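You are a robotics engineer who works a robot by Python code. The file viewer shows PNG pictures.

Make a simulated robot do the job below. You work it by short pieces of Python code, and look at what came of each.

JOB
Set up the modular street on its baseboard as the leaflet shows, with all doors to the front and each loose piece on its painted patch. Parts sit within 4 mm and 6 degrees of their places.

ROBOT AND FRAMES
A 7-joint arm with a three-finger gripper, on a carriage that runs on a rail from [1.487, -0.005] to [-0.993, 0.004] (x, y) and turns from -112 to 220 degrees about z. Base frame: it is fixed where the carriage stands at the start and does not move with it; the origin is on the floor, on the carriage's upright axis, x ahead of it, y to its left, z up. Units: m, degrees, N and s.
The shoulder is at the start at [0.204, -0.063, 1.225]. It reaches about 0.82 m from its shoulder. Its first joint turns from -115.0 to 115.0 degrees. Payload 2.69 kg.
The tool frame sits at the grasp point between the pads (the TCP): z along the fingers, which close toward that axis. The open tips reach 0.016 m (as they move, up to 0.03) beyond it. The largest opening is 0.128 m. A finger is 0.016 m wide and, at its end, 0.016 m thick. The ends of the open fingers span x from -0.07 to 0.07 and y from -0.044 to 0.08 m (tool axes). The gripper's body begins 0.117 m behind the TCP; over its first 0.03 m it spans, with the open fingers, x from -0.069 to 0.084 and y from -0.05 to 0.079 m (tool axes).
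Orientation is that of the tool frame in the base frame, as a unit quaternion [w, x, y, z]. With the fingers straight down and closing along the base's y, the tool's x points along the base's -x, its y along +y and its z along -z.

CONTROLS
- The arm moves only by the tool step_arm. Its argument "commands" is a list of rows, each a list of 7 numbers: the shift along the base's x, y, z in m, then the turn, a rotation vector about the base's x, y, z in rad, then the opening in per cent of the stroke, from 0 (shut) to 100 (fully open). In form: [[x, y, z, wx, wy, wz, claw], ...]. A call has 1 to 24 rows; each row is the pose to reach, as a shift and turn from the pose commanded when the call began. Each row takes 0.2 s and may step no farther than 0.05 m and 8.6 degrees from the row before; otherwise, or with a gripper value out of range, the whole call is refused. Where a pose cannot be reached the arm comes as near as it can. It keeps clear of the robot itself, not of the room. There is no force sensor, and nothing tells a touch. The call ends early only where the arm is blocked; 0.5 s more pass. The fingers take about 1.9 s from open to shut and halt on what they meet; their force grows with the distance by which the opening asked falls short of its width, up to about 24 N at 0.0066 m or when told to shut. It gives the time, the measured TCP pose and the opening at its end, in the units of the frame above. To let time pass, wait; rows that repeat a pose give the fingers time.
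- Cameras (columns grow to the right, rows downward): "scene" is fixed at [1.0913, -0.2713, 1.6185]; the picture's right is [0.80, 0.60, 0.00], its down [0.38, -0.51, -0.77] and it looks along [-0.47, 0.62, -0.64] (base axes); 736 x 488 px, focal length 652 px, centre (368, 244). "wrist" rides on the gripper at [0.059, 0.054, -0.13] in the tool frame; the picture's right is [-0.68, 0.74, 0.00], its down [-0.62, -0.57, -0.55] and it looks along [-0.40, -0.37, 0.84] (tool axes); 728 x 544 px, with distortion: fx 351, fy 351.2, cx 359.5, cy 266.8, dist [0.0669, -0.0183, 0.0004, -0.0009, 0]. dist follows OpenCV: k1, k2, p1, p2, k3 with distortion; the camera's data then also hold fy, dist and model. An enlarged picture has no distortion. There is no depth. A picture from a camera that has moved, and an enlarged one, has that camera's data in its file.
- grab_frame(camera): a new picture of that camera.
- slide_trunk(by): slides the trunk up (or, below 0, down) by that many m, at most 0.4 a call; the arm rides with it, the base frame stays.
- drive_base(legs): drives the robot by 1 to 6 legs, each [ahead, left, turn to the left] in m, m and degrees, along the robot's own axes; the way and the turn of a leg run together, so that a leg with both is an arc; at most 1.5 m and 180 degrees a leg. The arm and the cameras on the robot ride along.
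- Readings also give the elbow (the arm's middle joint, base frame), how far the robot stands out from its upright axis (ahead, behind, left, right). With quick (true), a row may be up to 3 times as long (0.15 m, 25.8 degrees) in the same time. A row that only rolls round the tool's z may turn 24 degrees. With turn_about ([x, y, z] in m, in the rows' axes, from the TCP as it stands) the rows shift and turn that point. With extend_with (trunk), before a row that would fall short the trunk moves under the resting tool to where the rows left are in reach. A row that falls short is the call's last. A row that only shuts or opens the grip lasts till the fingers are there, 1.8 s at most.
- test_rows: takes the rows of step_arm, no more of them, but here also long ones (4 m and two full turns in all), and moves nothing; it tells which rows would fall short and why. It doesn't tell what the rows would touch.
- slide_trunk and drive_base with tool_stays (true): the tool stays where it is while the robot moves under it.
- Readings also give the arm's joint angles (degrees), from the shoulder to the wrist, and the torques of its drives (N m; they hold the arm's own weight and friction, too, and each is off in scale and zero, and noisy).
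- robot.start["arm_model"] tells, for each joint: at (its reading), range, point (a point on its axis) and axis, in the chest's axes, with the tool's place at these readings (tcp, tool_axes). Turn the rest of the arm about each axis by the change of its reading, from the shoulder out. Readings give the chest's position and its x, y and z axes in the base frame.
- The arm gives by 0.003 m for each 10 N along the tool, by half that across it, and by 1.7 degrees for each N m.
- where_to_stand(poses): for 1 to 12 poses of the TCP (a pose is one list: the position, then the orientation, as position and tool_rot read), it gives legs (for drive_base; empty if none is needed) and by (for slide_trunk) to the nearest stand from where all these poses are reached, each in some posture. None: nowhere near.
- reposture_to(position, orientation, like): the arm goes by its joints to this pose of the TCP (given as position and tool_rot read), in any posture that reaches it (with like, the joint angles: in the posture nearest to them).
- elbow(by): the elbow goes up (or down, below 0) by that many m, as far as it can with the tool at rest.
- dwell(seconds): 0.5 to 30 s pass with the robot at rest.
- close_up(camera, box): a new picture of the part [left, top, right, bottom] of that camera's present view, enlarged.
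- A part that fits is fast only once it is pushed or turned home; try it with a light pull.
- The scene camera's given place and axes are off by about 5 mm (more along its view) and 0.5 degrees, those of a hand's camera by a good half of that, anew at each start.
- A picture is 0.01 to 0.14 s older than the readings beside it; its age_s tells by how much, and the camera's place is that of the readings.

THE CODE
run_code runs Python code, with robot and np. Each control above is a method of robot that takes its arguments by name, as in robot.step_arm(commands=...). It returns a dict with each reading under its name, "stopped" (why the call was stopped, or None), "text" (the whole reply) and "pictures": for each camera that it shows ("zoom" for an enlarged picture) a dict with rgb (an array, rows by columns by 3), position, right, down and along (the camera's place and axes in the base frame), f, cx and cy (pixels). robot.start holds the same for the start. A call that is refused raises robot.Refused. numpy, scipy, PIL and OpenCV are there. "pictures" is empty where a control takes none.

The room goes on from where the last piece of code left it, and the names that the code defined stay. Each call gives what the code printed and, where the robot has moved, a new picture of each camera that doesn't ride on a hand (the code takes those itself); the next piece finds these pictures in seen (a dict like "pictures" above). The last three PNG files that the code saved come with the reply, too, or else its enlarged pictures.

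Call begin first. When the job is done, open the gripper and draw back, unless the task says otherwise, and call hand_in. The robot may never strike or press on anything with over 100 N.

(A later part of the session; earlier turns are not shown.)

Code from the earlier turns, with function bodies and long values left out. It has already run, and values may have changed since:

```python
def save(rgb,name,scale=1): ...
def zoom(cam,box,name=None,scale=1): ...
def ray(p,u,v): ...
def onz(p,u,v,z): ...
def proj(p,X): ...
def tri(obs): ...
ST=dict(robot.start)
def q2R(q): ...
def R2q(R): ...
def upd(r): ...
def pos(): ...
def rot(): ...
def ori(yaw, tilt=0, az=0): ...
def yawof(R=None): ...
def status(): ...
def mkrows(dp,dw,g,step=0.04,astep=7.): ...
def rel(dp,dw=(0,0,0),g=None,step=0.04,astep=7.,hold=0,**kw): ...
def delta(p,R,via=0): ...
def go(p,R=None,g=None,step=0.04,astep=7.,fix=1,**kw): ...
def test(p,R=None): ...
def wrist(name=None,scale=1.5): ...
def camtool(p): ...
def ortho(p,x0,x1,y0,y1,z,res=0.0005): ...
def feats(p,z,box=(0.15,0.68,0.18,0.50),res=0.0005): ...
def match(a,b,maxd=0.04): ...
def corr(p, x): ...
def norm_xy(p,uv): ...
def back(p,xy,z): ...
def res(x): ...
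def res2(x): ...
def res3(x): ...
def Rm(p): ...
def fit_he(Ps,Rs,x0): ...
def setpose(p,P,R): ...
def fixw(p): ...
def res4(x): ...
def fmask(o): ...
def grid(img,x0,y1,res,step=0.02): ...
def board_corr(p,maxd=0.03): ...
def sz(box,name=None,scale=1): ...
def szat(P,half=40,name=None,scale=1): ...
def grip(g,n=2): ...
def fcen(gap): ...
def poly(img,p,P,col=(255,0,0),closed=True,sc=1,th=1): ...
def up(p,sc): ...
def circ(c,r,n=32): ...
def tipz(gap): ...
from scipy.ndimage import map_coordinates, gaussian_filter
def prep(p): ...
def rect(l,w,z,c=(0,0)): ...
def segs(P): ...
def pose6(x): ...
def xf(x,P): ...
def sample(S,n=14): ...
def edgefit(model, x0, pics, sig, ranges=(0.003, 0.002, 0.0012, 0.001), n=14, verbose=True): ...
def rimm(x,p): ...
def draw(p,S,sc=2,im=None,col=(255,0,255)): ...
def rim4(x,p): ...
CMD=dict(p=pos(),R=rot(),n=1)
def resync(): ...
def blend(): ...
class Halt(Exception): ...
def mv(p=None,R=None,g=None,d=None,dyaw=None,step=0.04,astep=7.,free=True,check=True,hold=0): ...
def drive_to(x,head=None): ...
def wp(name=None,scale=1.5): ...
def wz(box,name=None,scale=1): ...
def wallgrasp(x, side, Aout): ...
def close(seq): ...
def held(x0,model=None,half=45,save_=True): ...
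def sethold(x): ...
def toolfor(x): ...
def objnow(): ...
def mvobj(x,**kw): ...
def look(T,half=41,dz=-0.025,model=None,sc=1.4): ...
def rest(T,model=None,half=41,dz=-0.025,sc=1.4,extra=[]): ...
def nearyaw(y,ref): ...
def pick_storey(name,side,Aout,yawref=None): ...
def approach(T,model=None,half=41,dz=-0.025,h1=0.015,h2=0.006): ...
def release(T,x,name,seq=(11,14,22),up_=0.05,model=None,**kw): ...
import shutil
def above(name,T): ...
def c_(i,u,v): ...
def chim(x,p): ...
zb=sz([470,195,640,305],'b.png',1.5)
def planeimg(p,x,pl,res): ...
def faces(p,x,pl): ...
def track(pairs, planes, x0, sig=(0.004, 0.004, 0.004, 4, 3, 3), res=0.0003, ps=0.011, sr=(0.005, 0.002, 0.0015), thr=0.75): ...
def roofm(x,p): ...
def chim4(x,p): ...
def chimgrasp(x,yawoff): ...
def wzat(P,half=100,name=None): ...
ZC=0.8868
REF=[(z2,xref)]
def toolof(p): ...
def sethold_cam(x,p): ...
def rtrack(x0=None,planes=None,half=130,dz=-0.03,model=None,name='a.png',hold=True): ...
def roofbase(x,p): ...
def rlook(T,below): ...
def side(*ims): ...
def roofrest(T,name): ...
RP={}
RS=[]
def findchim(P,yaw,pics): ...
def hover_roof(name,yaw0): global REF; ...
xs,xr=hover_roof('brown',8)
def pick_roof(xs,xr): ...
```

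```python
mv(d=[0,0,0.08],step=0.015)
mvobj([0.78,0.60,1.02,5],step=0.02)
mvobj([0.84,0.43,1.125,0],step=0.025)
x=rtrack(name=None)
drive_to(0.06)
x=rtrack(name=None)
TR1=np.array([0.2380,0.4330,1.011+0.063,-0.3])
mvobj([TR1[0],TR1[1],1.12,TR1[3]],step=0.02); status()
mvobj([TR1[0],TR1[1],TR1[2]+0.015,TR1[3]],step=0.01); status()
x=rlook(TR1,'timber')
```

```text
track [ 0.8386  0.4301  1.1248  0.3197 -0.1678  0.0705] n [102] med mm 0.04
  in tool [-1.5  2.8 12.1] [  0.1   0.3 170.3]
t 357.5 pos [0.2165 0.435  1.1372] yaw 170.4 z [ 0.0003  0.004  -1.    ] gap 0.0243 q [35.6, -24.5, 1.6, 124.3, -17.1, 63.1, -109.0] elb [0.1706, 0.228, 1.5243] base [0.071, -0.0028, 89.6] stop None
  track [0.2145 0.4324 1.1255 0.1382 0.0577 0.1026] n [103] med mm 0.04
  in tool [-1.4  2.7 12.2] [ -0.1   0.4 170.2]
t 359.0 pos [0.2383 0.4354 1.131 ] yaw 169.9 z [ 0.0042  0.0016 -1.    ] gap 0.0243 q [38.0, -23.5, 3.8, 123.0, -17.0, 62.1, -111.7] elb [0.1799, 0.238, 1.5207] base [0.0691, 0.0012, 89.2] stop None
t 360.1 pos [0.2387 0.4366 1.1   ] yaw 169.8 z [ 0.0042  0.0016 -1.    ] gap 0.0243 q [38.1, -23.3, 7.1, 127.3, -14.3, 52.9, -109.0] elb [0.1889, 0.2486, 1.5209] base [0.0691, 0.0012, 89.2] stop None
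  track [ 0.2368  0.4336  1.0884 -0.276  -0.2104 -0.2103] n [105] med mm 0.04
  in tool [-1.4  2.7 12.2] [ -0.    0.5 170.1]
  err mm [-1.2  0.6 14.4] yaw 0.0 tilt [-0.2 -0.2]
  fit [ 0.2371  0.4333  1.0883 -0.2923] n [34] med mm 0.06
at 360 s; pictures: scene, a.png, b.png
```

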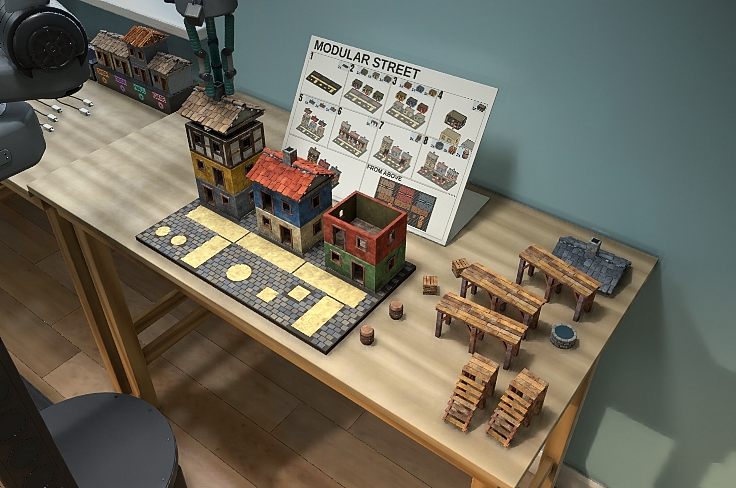

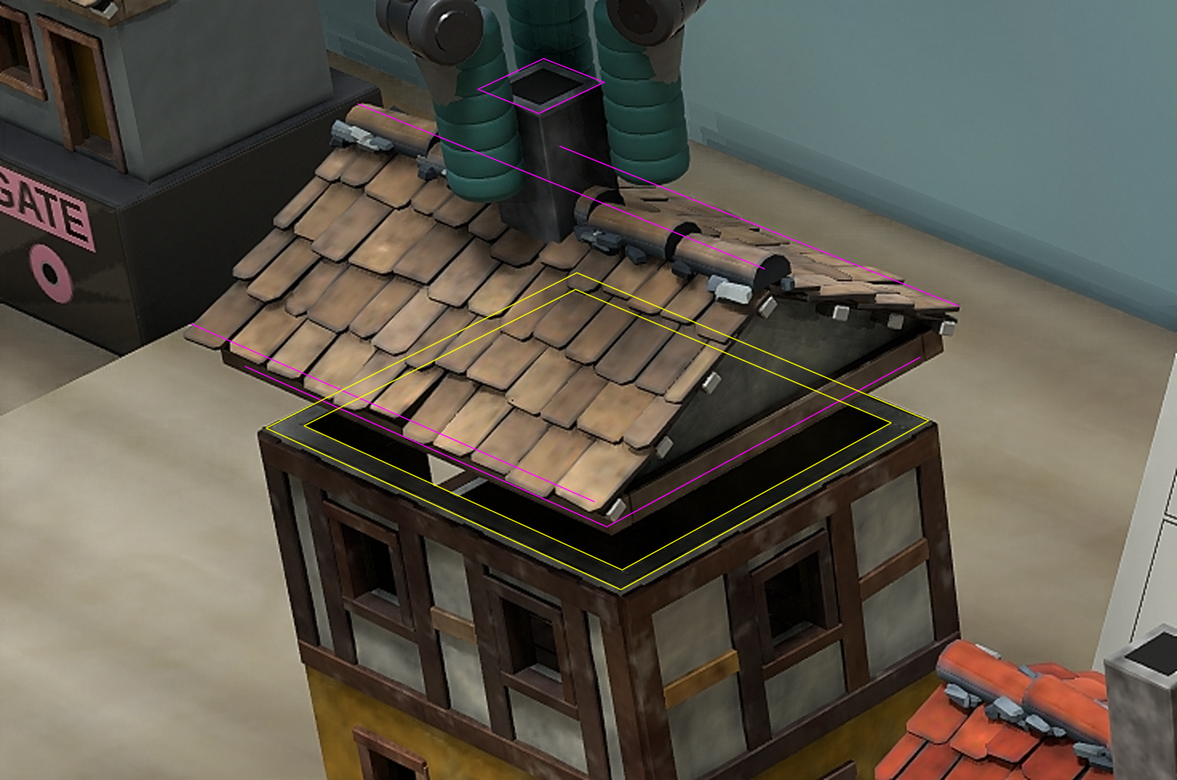

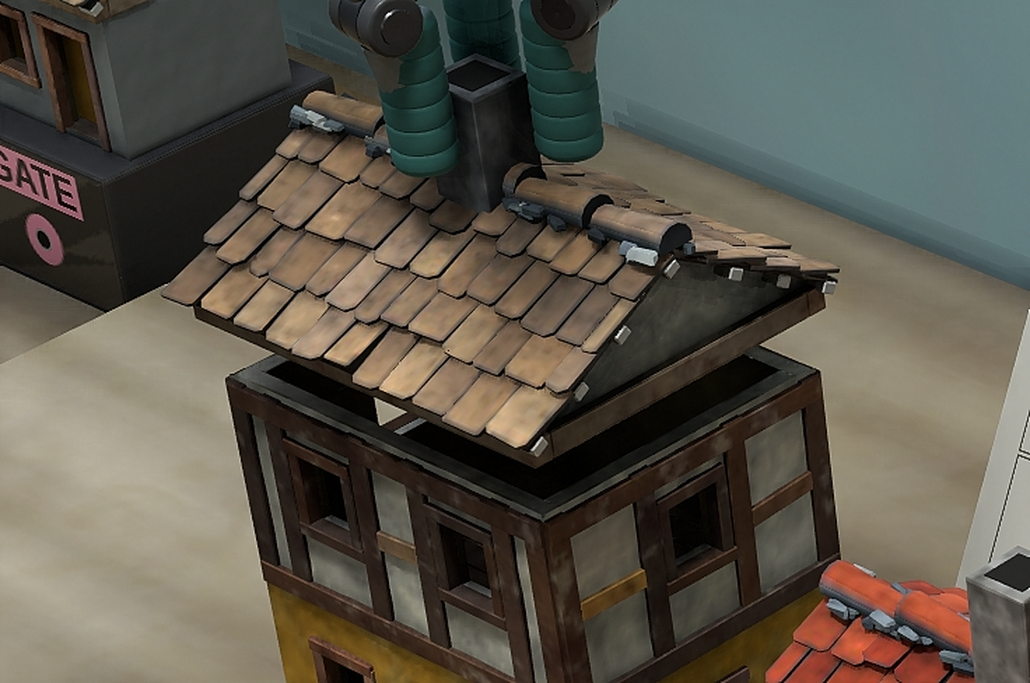

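```python
mvobj([TR1[0]+0.0007,TR1[1],TR1[2]+0.005,TR1[3]],step=0.004)
mv(d=[0,0,-0.0055],step=0.0015,free=False); status()
x=rlook(TR1,'timber')
import os; os.remove('a.png')
```

```text
t 362.1 pos [0.2405 0.4358 1.0857] yaw 169.8 z [ 0.0011  0.012  -0.9999] gap 0.0243 q [38.6, -23.3, 8.9, 129.3, -12.2, 48.0, -108.5] elb [0.1896, 0.2581, 1.5169] base [0.0691, 0.0012, 89.2] stop None
  track [ 0.2384  0.4334  1.0741 -0.1804  0.3532  0.0938] n [104] med mm 0.05
  in tool [-1.4  2.7 12.2] [ -0.    0.5 170. ]
  err mm [0.4 0.4 0.1] yaw 0.1 tilt [0.4 0.1]
  fit [ 0.2386  0.4329  1.0741 -0.176 ] n [33] med mm 0.07
at 362 s; pictures: scene, b.png
```

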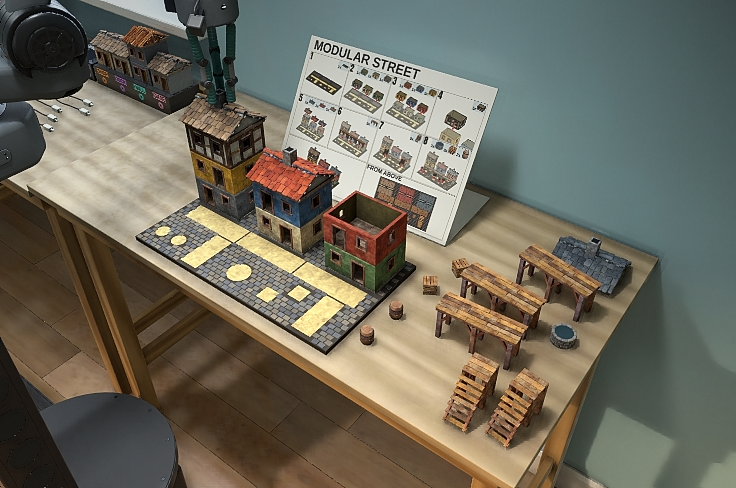

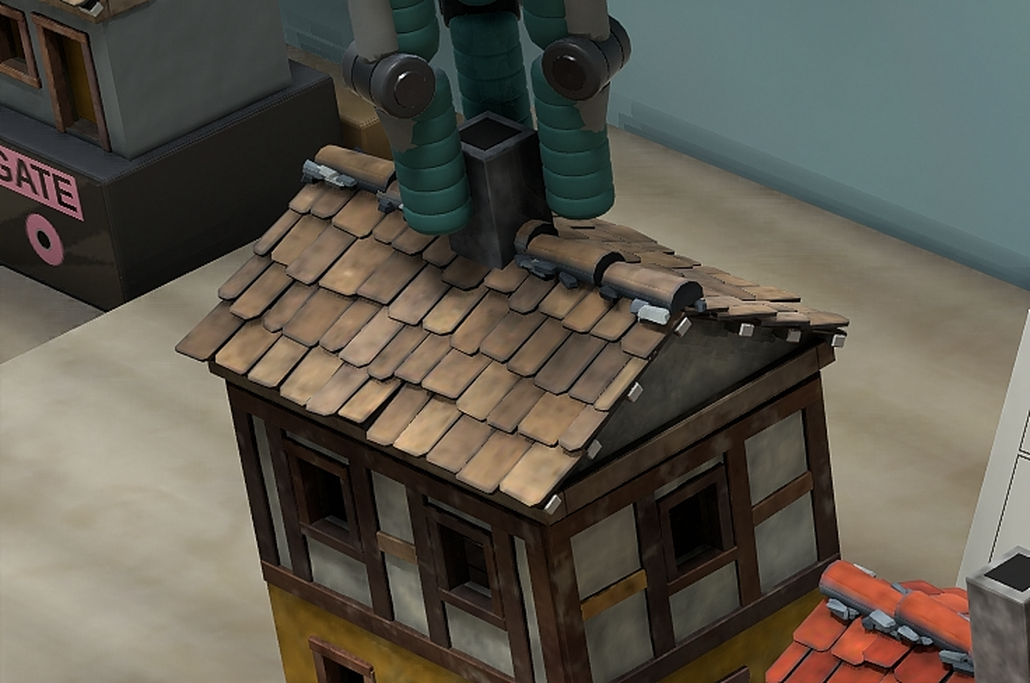

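```python
close([19,23,35])
mv(d=[0,0,0.045],step=0.012,g=35); grip(60)
roofrest(TR1,'roofbrown'); shutil.copy('a.png','b.png')
mv([0.24,0.46,1.135],ori(180))
drive_to(0.78)
mv([0.90,0.60,1.0],ori(180),g=50)
xs,xr=hover_roof('slate',0)
```

```text
gaps [0.0246, 0.0298, 0.0444]
  fit [ 0.238   0.4332  1.0726 -0.642 ] n [112, 112] med mm 0.11
  track [ 0.2383  0.4326  1.074   0.0499 -0.2902  0.1672] n [230] med mm 0.05
  err mm [-0.   0.2 -1.4] yaw -0.3 tilt [-0.3  0.2]
t 371.4 pos [0.95   0.457  1.1365] yaw 179.8 z [-0.    -0.002 -1.   ] gap 0.0767 q [38.5, -24.9, 8.0, 116.4, -17.7, 65.3, -121.9] elb [0.8967, 0.2516, 1.5167] base [0.779, -0.0006, 89.1] stop None
  fit [ 0.8845  0.6823  0.8868 -0.789 ] n [112] med mm 0.10
t 375.0 pos [0.8842 0.683  0.9389] yaw 179.4 z [ 0.     0.002 -1.   ] gap 0.0648 q [19.3, -14.1, 64.4, 62.6, -16.7, 62.1, -112.1] elb [0.8638, 0.4799, 1.3315] base [0.7794, -0.0006, 89.1] stop None
  fit [ 0.8843  0.6832  0.8868 -0.9848] n [112] med mm 0.10
at 375 s; pictures: scene, b.png, a.png
```

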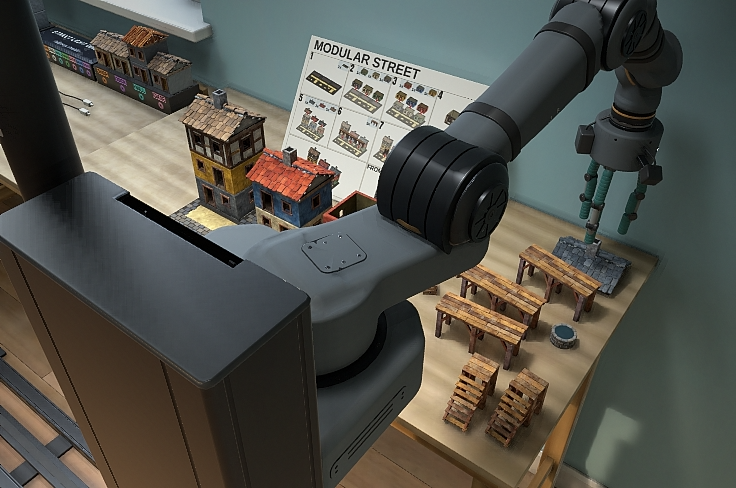

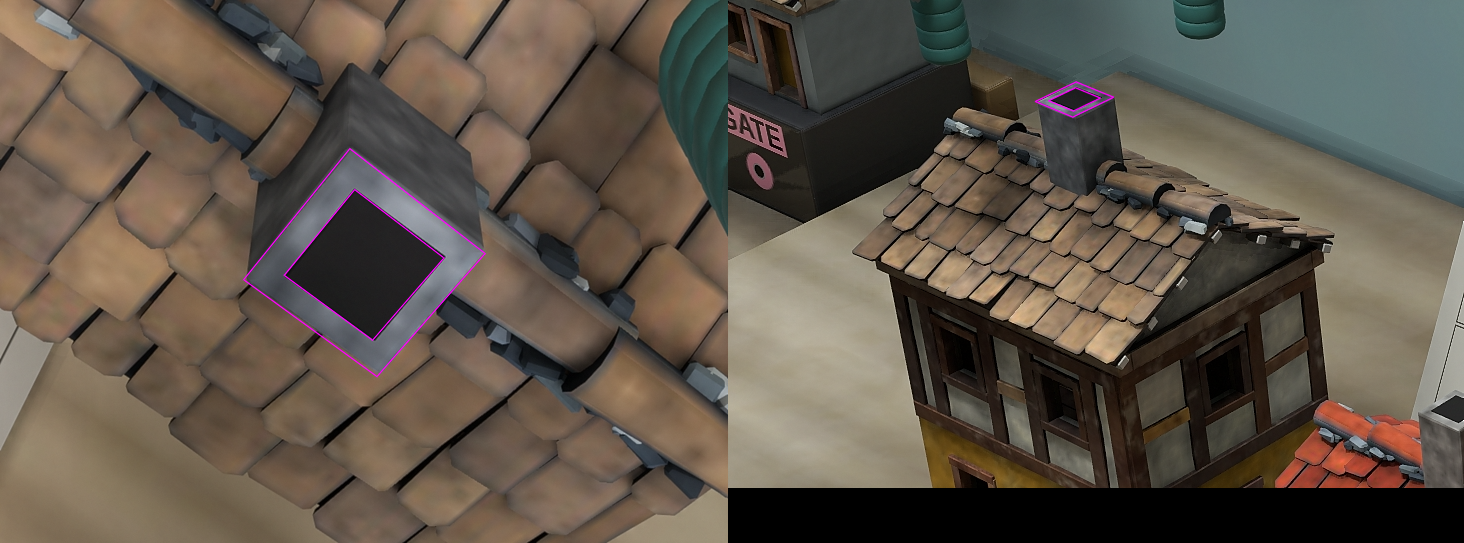

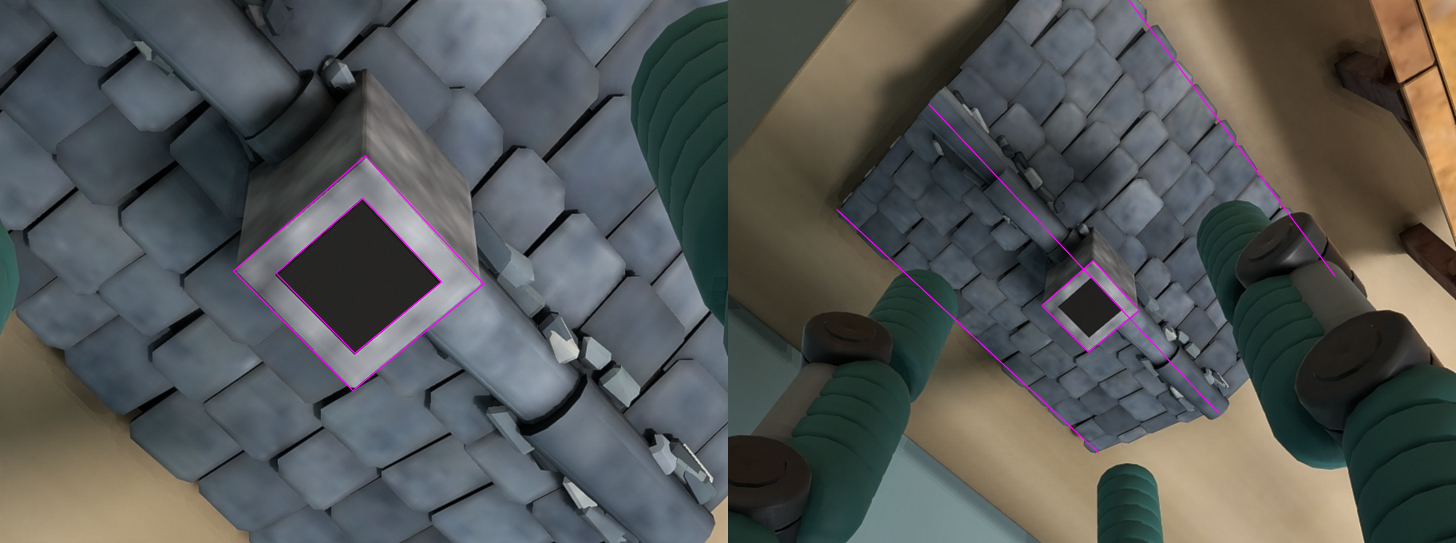

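```python
xh=pick_roof(xs,xr)
```

```text
t 377.6 pos [0.8844 0.6838 0.896 ] yaw 179.4 z [ 0.     0.002 -1.   ] gap 0.0357 q [19.0, -13.6, 70.3, 60.4, -15.3, 57.5, -110.9] elb [0.8626, 0.4833, 1.3034] base [0.7794, -0.0006, 89.1] stop None
gaps [0.0283, 0.0246, 0.0221, 0.0205]
t 381.9 pos [0.8834 0.6839 0.926 ] yaw 179.0 z [ 0.002 -0.    -1.   ] gap 0.0234 q [19.1, -13.7, 65.9, 62.0, -16.3, 60.8, -111.4] elb [0.8652, 0.4819, 1.3239] base [0.7794, -0.0006, 89.1] stop None
  track [ 0.8823  0.6814  0.9165  8.8839 -0.1575  0.0846] n [105] med mm 0.06
  in tool [-1.2  2.6 10.6] [ -0.1   0.3 170.1]
at 382 s; pictures: scene, a.png
```

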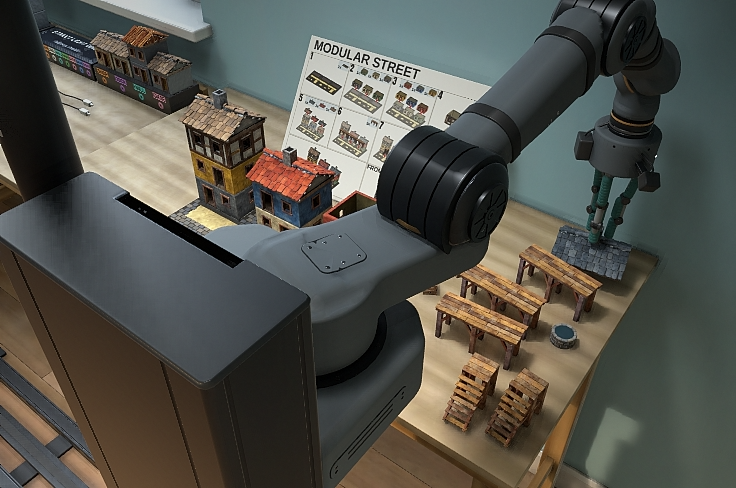

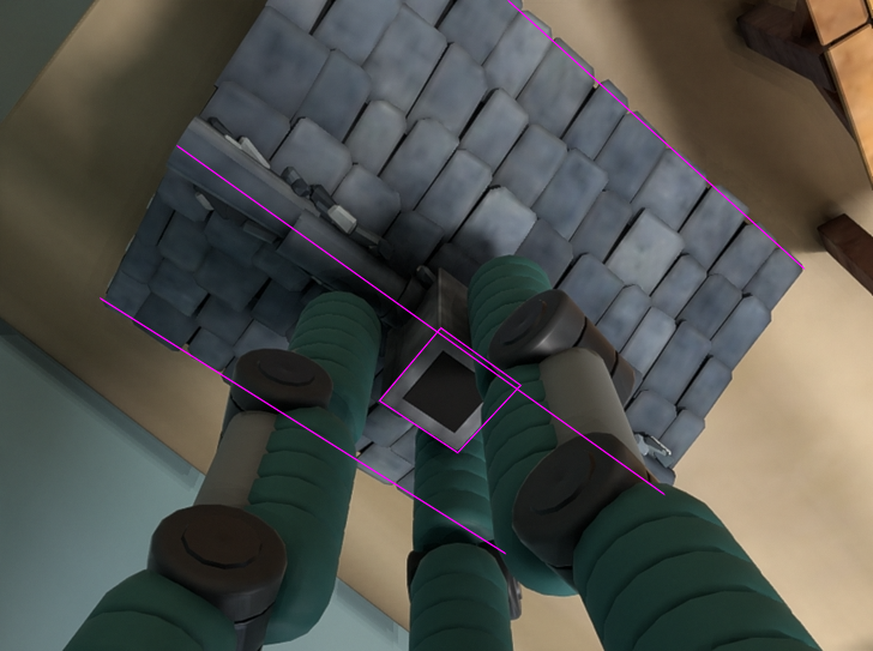

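```python
mv(d=[0,0,0.08],step=0.015)
x=rtrack(name=None)
mvobj([0.92,0.58,1.03,0],step=0.02)
mvobj([1.0,0.43,1.06,0],step=0.025)
drive_to(0.36)
x=rtrack(name=None)
TR3=np.array([0.5681,0.4315,0.953+0.063,-0.25])
mvobj([TR3[0],TR3[1],1.06,TR3[3]],step=0.02); status()
mvobj([TR3[0],TR3[1],TR3[2]+0.015,TR3[3]],step=0.01); status()
x=rlook(TR3,'red'); os.remove('b.png')
```

```text
track [ 0.8833  0.6818  0.9983  8.7986 -0.1637  0.1189] n [104] med mm 0.06
  in tool [-1.2  2.6 10.6] [ -0.1   0.3 170. ]
t 389.9 pos [0.5806 0.4345 1.0716] yaw 170.1 z [ 0.0042  0.0016 -1.    ] gap 0.0234 q [41.9, -18.9, 14.7, 125.3, -12.2, 46.3, -115.9] elb [0.511, 0.2708, 1.5073] base [0.3585, -0.0006, 89.2] stop None
  track [ 0.5792  0.4317  1.0612  0.5471 -0.065   0.0933] n [105] med mm 0.06
  in tool [-1.2  2.6 10.5] [ -0.3   0.3 169.7]
t 390.6 pos [0.5691 0.4348 1.0702] yaw 169.8 z [ 0.0042  0.0016 -1.    ] gap 0.0234 q [40.8, -19.2, 14.0, 126.8, -12.0, 45.4, -113.6] elb [0.503, 0.2758, 1.5102] base [0.3582, -0.0006, 89.2] stop None
t 391.7 pos [0.571  0.4329 1.0398] yaw 169.2 z [ 0.0022  0.0018 -1.    ] gap 0.0234 q [40.8, -19.0, 18.4, 129.5, -9.7, 37.1, -111.0] elb [0.5132, 0.2903, 1.5015] base [0.3583, -0.0006, 89.2] stop None
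  track [ 0.5689  0.4305  1.03   -0.4283 -0.1011  0.1368] n [103] med mm 0.07
  in tool [-1.1  2.7 10.5] [ -0.4   0.3 169.6]
  err mm [ 0.8 -1.  14. ] yaw -0.2 tilt [-0.1  0.1]
  fit [ 0.5692  0.4311  1.03   -0.4381] n [47] med mm 0.11
at 392 s; pictures: scene, a.png
```

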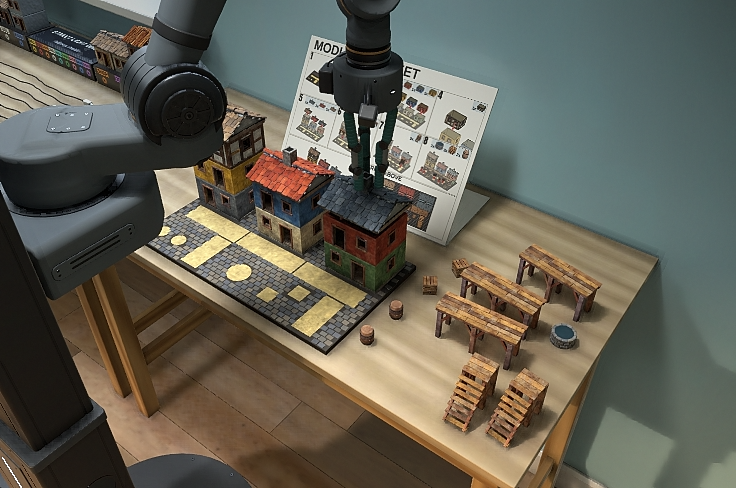

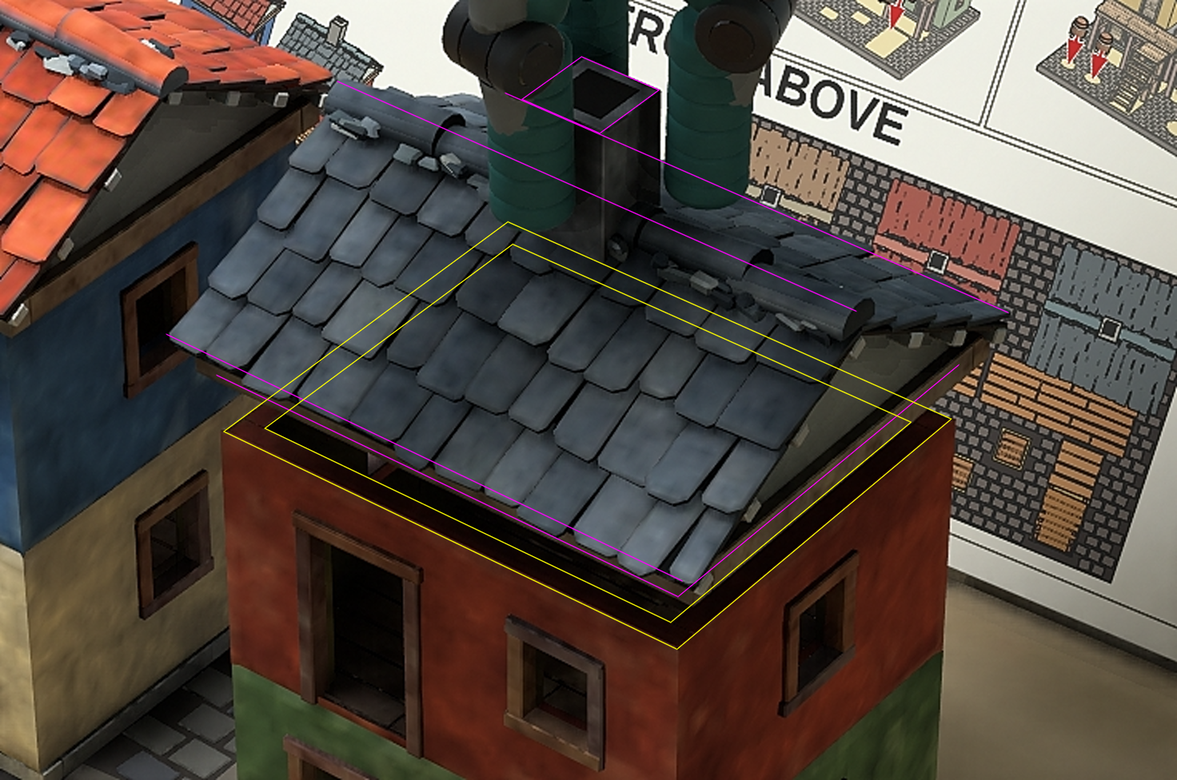

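```python
mvobj([TR3[0]-0.0005,TR3[1]+0.0003,TR3[2]+0.005,TR3[3]],step=0.004)
mv(d=[0,0,-0.0053],step=0.0015,free=False); status()
x=rlook(TR3,'red')
if abs(x[2]-TR3[2])<0.0015 and np.abs(x[4:]).max()<1:
    close([19,23,35])
    mv(d=[0,0,0.045],step=0.012,g=35); grip(60)
    roofrest(TR3,'roofslate')
os.remove('b.png')
```

```text
t 393.6 pos [0.569  0.4341 1.0259] yaw 169.2 z [ 0.002  -0.0002 -1.    ] gap 0.0234 q [40.6, -19.0, 21.0, 130.4, -8.7, 33.1, -109.7] elb [0.5143, 0.303, 1.4948] base [0.3583, -0.0006, 89.2] stop None
  track [ 0.5672  0.4319  1.0161 -0.2865 -0.1262  0.1139] n [109] med mm 0.06
  in tool [-1.2  2.7 10.5] [ -0.3   0.3 169.6]
  err mm [-0.9  0.4  0.1] yaw -0.0 tilt [-0.1  0.1]
  fit [ 0.5682  0.4314  1.016  -0.3178] n [47] med mm 0.08
gaps [0.0248, 0.0298, 0.045]
  fit [ 0.5676  0.4329  1.0147 -0.3137] n [111, 112] med mm 0.15
  track [ 0.568   0.4326  1.0158 -0.4735 -0.2573  0.0903] n [234] med mm 0.06
  err mm [-0.5  1.4 -1.3] yaw -0.1 tilt [-0.3  0.1]
at 399 s; pictures: scene, a.png
```

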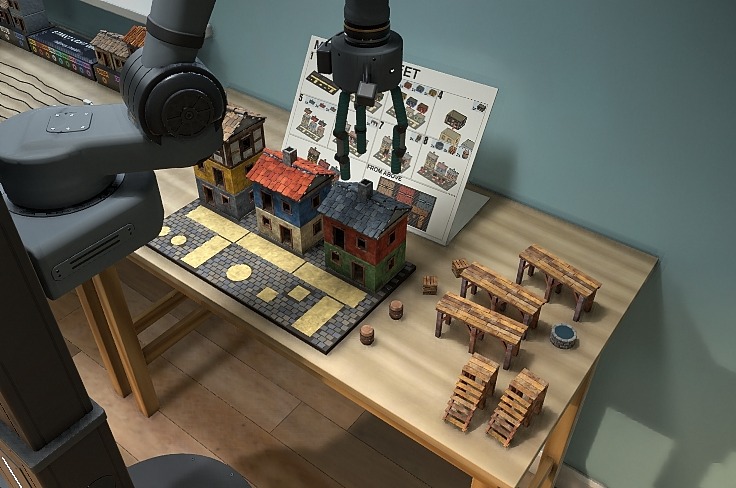

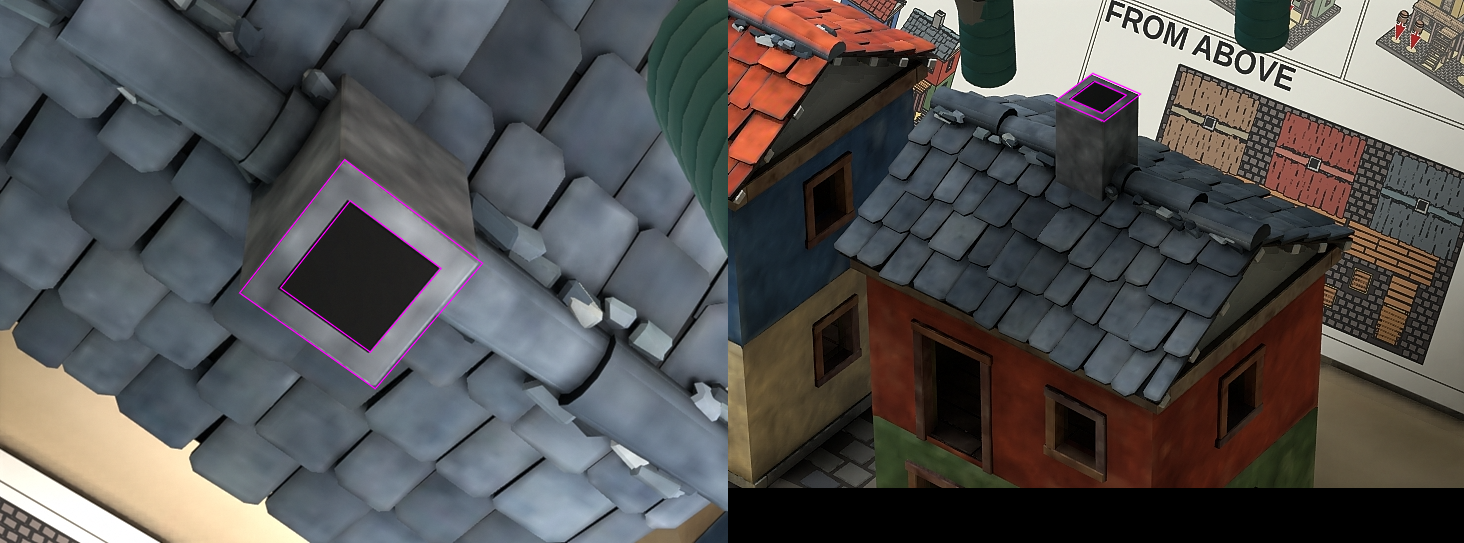

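```python
mv([0.66,0.40,1.08],ori(130),g=100)
def deck(x,p): return segs(xf(x[:4],rect(x[4],x[5],0)))
ZW=0.885
O=[grid(ortho(p,0.64,1.0,0.2,0.66,ZW,0.0008),0.64,0.66,0.0008,0.02) for p in RS]
save(np.hstack(O),'a.png')
z=szat([0.817,0.40,0.855],48,'b.png',1.6); ZWK=z
z=szat([0.895,0.295,0.85],56,'c.png',1.6); ZST=z
```

```text
at 400 s; pictures: scene, a.png, b.png, c.png
```

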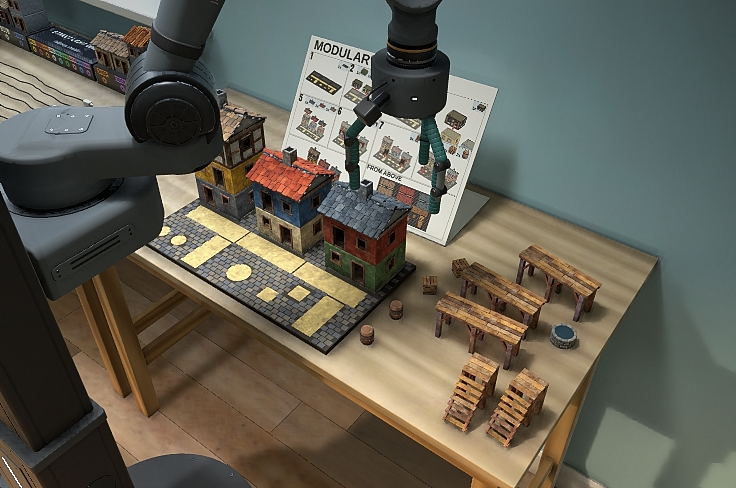

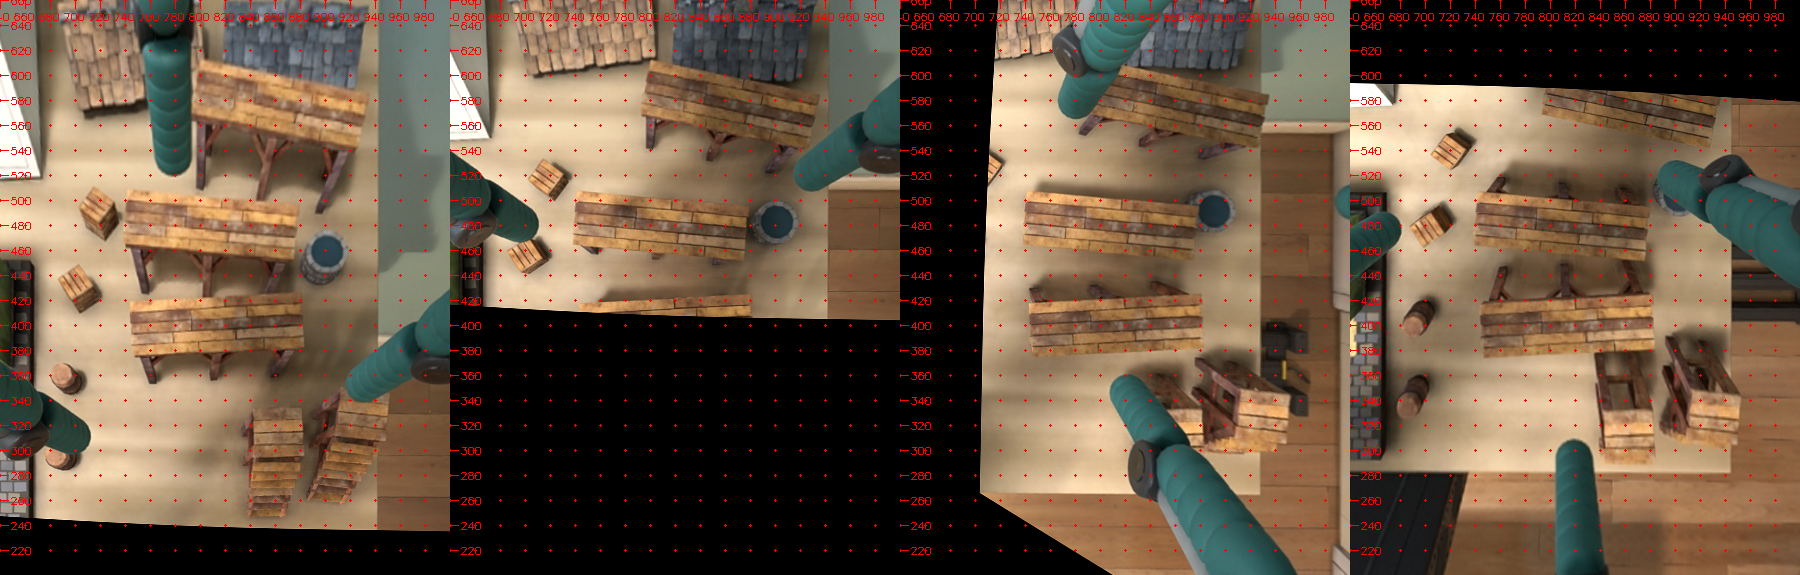

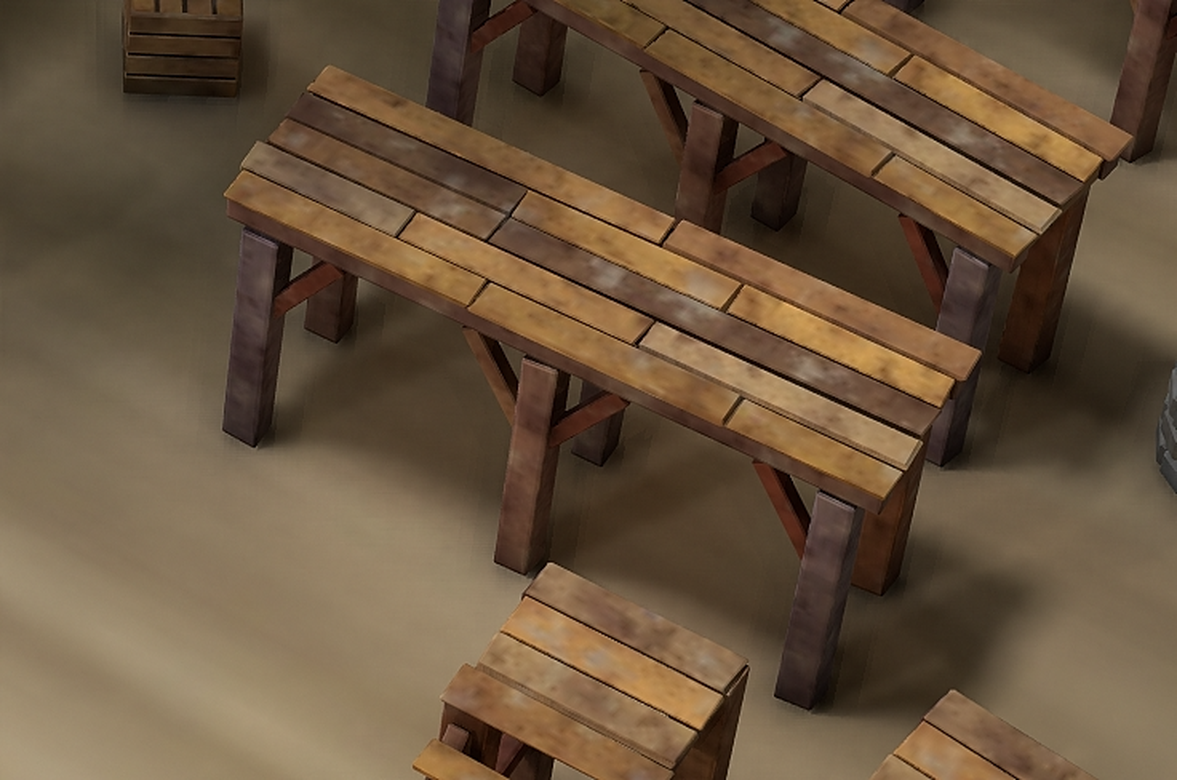

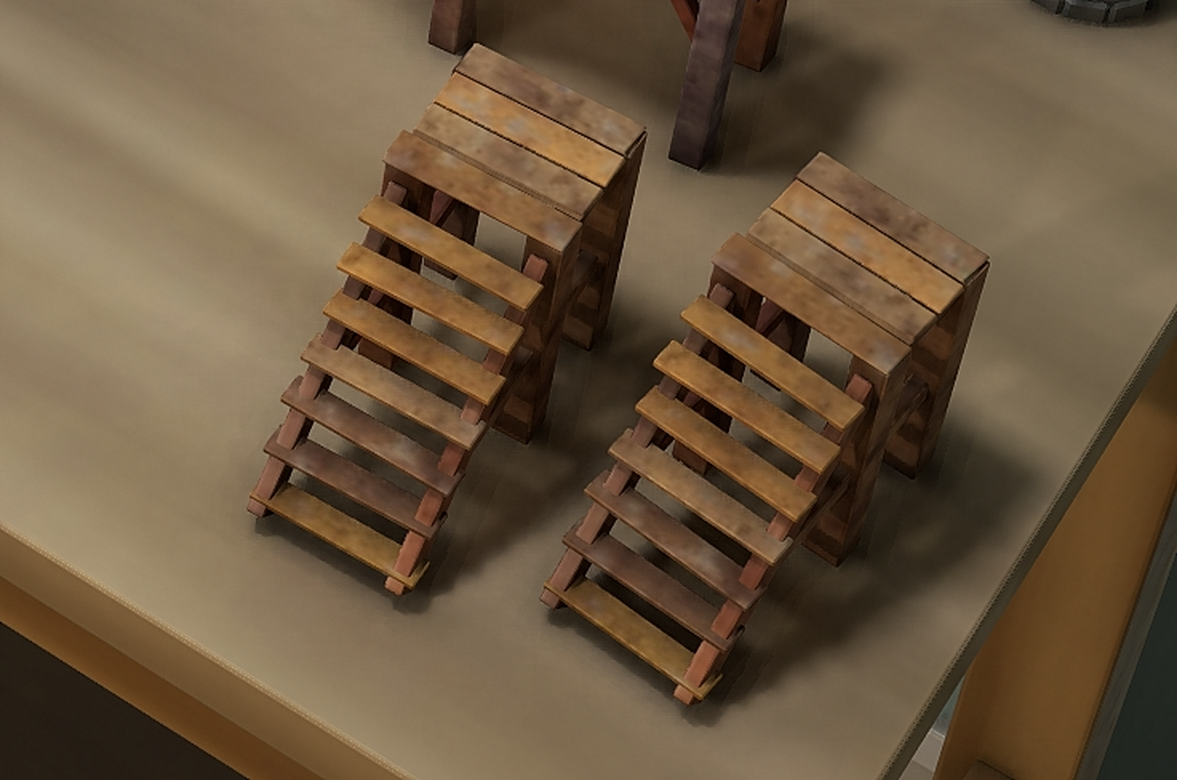

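```python
ZW2=szat([0.81,0.48,0.87],48); ZW3=szat([0.863,0.58,0.87],48)
WK={}
for n,x0,zz in [('wk1',[0.813,0.4005,ZW,2.5],ZWK),('wk2',[0.809,0.480,ZW,-3.5],ZW2),('wk3',[0.8635,0.578,ZW,-10.5],ZW3)]:
    WK[n]=edgefit(deck,x0+[0.138,0.046],RS+[zz],[0.003,0.003,0.003,2,0.002,0.002],ranges=(0.003,0.002,0.0012,0.001))
def wkm(x,p=None,legs=True):
    S=segs(xf(x,rect(0.138,0.046,0)))
    if legs:
        for i in(-1,0,1):
            for j in(-1,1): S+=segs(xf(x,rect(0.009,0.009,-0.064,(i*0.062,j*0.017))))
    return S
save(draw(ZWK,wkm(WK['wk1'][:4])),'a.png')
save(draw(RS[0],sum([wkm(WK[k][:4]) for k in WK],[]),3)[450:1250,650:1400],'b.png')
```

```text
fit [0.8135 0.4    0.886  3.0814 0.1368 0.0432] n [55, 18, 49, 55, 51] med mm 0.21
  fit [ 0.8083  0.4798  0.8858 -5.1575  0.1375  0.0434] n [53, 56, 52, 53, 53] med mm 0.23
  fit [  0.8635   0.5768   0.8854 -11.4825   0.1374   0.044 ] n [49, 51, 38, 29, 53] med mm 0.23
at 400 s; pictures: a.png, b.png
```

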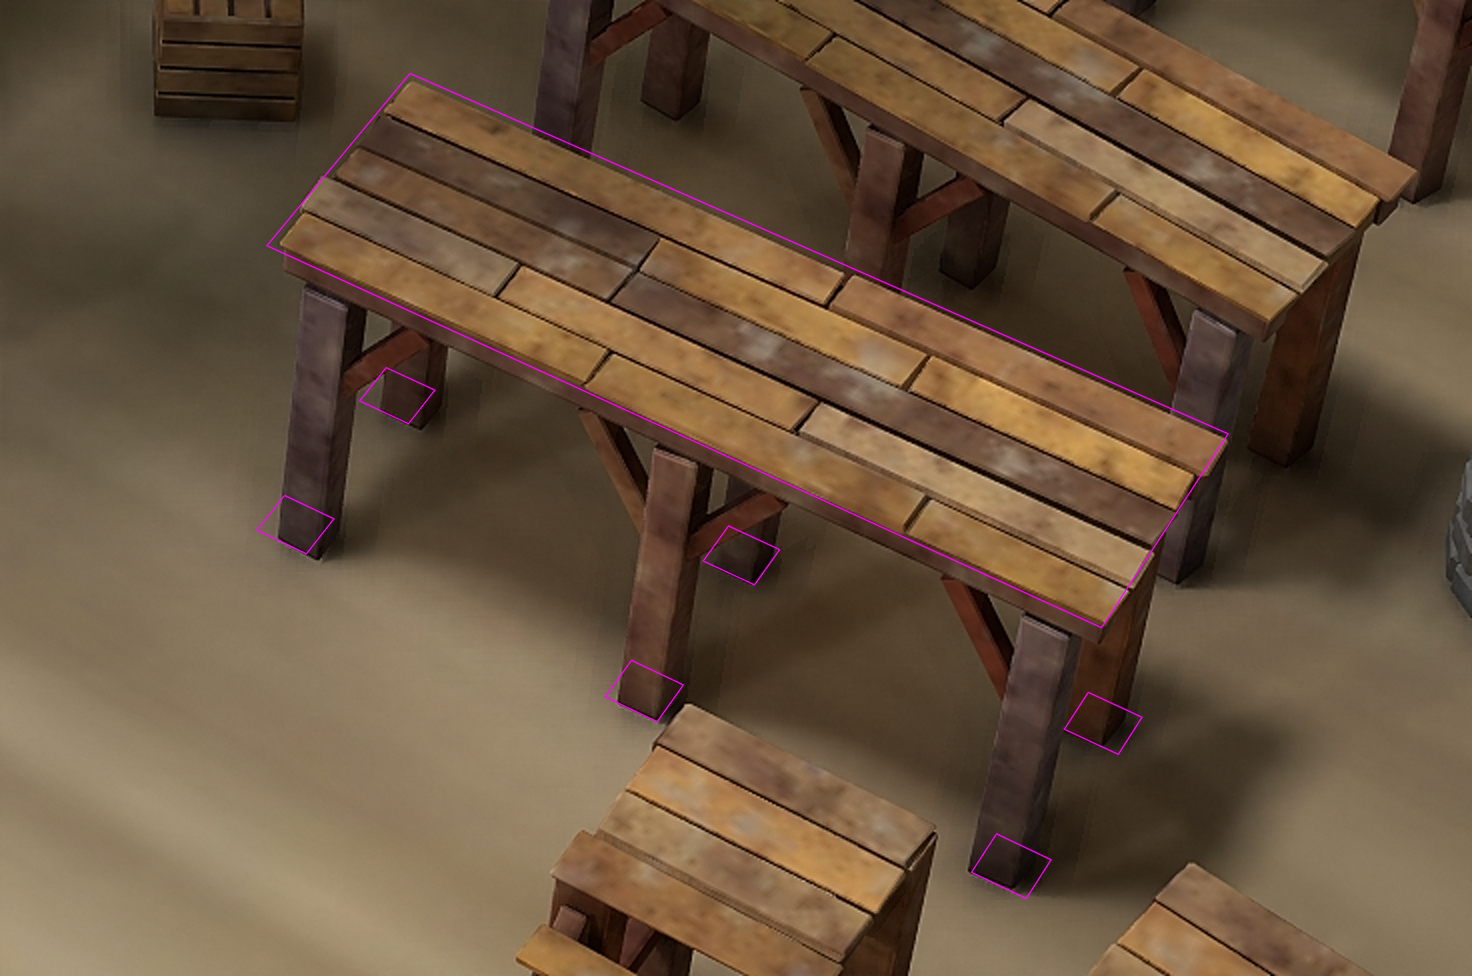

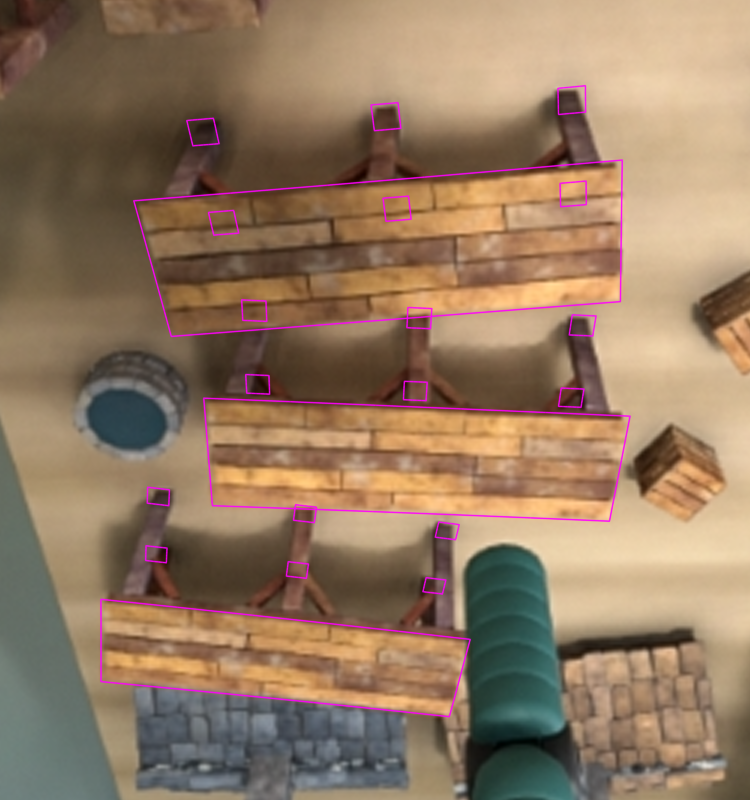

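```python
DL,DW,DH=0.1375,0.0435,0.0645; ZW=0.8857
def deck4(x,p=None): return segs(xf(x,rect(DL,DW,0)))
def wkm(x,p=None):
    S=deck4(x)
    for i in(-1,0,1):
        for j in(-1,1): S+=segs(xf(x,rect(0.0075,0.0075,-DH,(i*0.060,j*0.017))))
    return S
DECKP=[((-0.068,-0.0215,0),(1,0,0),(0,1,0),0.136,0.043)]
def wtrack(x0=None,name='a.png',hold=True): return rtrack(x0,DECKP,half=200,dz=0,model=wkm,name=name,hold=hold)
def hover_wk(n):
    global REF,SREF
    x=np.r_[WK[n][:2],ZW,WK[n][3]]; a=np.radians(x[3]); xy=x[:2]+0.010*np.array([-np.sin(a),np.cos(a)])
    mv([xy[0],xy[1],max(0.99,CMD['p'][2])],ori(x[3]+180),g=75)
    mv([xy[0],xy[1],0.95]); status()
    z=wzat(x[:3],170); zc=szat(x[:3]-[0,0,0.02],48)
    xr=edgefit(deck4,x,[z],[0.002,0.002,0.00001,1],ranges=(0.002,0.0012,0.001)); REF=[(z,xr)]
    save(side(draw(z,wkm(xr),1),draw(zc,wkm(xr),1)),'a.png'); return 0.5*(x+xr)
def pick_wk(x):
    a=np.radians(x[3]); xy=x[:2]+0.010*np.array([-np.sin(a),np.cos(a)])
    mv([xy[0],xy[1],0.93],ori(x[3]+180),g=59); grip(59)
    mv([xy[0],xy[1],ZW-0.018+0.0295],step=0.008); status()
    close([54,51,48,44])
    if not 0.058<ST['finger_gap']<0.068: raise Halt('gap')
    mv(d=[0,0,0.02],step=0.005); status()
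    return wtrack([x[0],x[1],ZW+0.02,x[3],0,0])
drive_to(0.45)
xw=hover_wk('wk1')
```

```text
t 401.7 pos [0.7524 0.4006 1.0789] yaw 130.1 z [ 0.0008  0.0018 -1.    ] gap 0.1282 q [45.8, -7.7, 16.2, 120.4, -13.3, 50.6, -92.0] elb [0.6358, 0.2548, 1.5066] base [0.4519, -0.0047, 89.5] stop None
t 405.6 pos [0.8113 0.4088 0.9505] yaw -177.3 z [ 0.0001 -0.006  -1.    ] gap 0.0961 q [55.7, -15.7, 42.4, 112.5, -8.1, 29.4, -140.4] elb [0.7264, 0.3124, 1.4252] base [0.4523, -0.0048, 89.5] stop None
  fit [0.8134 0.4004 0.8857 3.0412] n [53] med mm 0.14
at 406 s; pictures: scene, a.png
```

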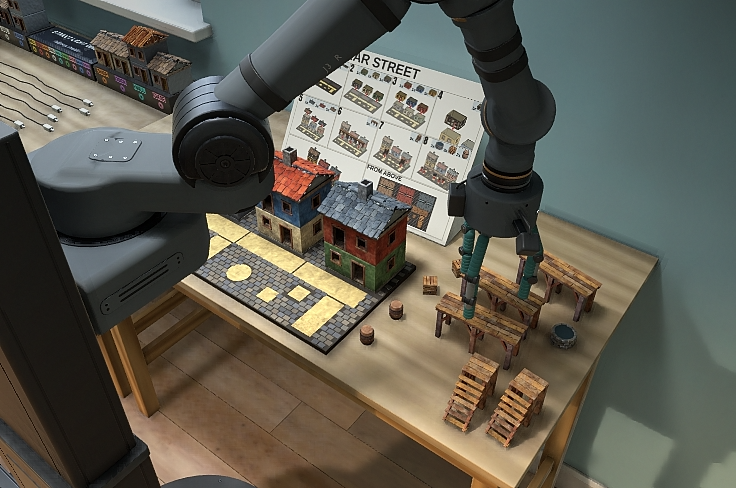

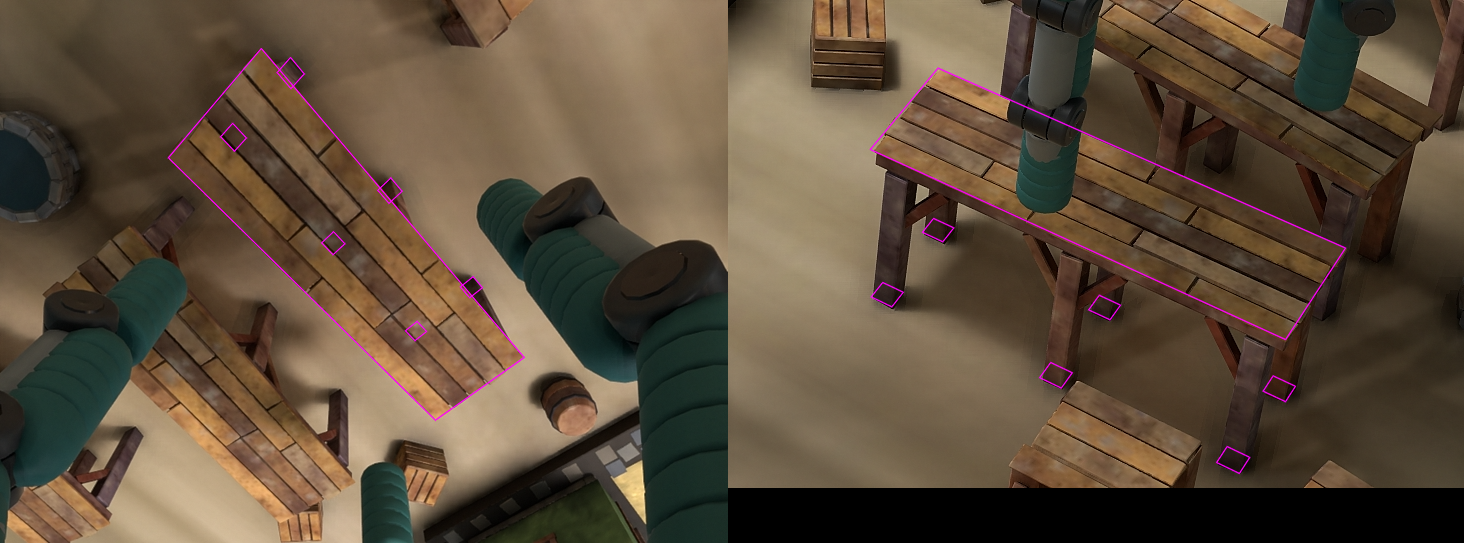

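```python
xh=pick_wk(xw)
```

```text
t 408.3 pos [0.8133 0.4108 0.8974] yaw -176.7 z [-0.0041  0.0019 -1.    ] gap 0.0759 q [56.0, -15.7, 51.7, 110.6, -4.4, 20.6, -140.2] elb [0.7434, 0.3313, 1.3874] base [0.4523, -0.0048, 89.5] stop None
gaps [0.0686, 0.0647, 0.0633, 0.0628]
t 412.1 pos [0.8126 0.4096 0.9194] yaw -176.8 z [-0.0001  0.004  -1.    ] gap 0.0628 q [56.0, -15.8, 47.9, 111.8, -5.3, 23.3, -140.6] elb [0.7352, 0.3228, 1.404] base [0.4523, -0.0048, 89.5] stop None
  track [0.8138 0.4002 0.9066 3.2603 0.1781 0.0993] n [112] med mm 0.04
  in tool [ 0.8  9.5 12.9] [   0.    -0.1 -180. ]
at 412 s; pictures: scene, a.png
```

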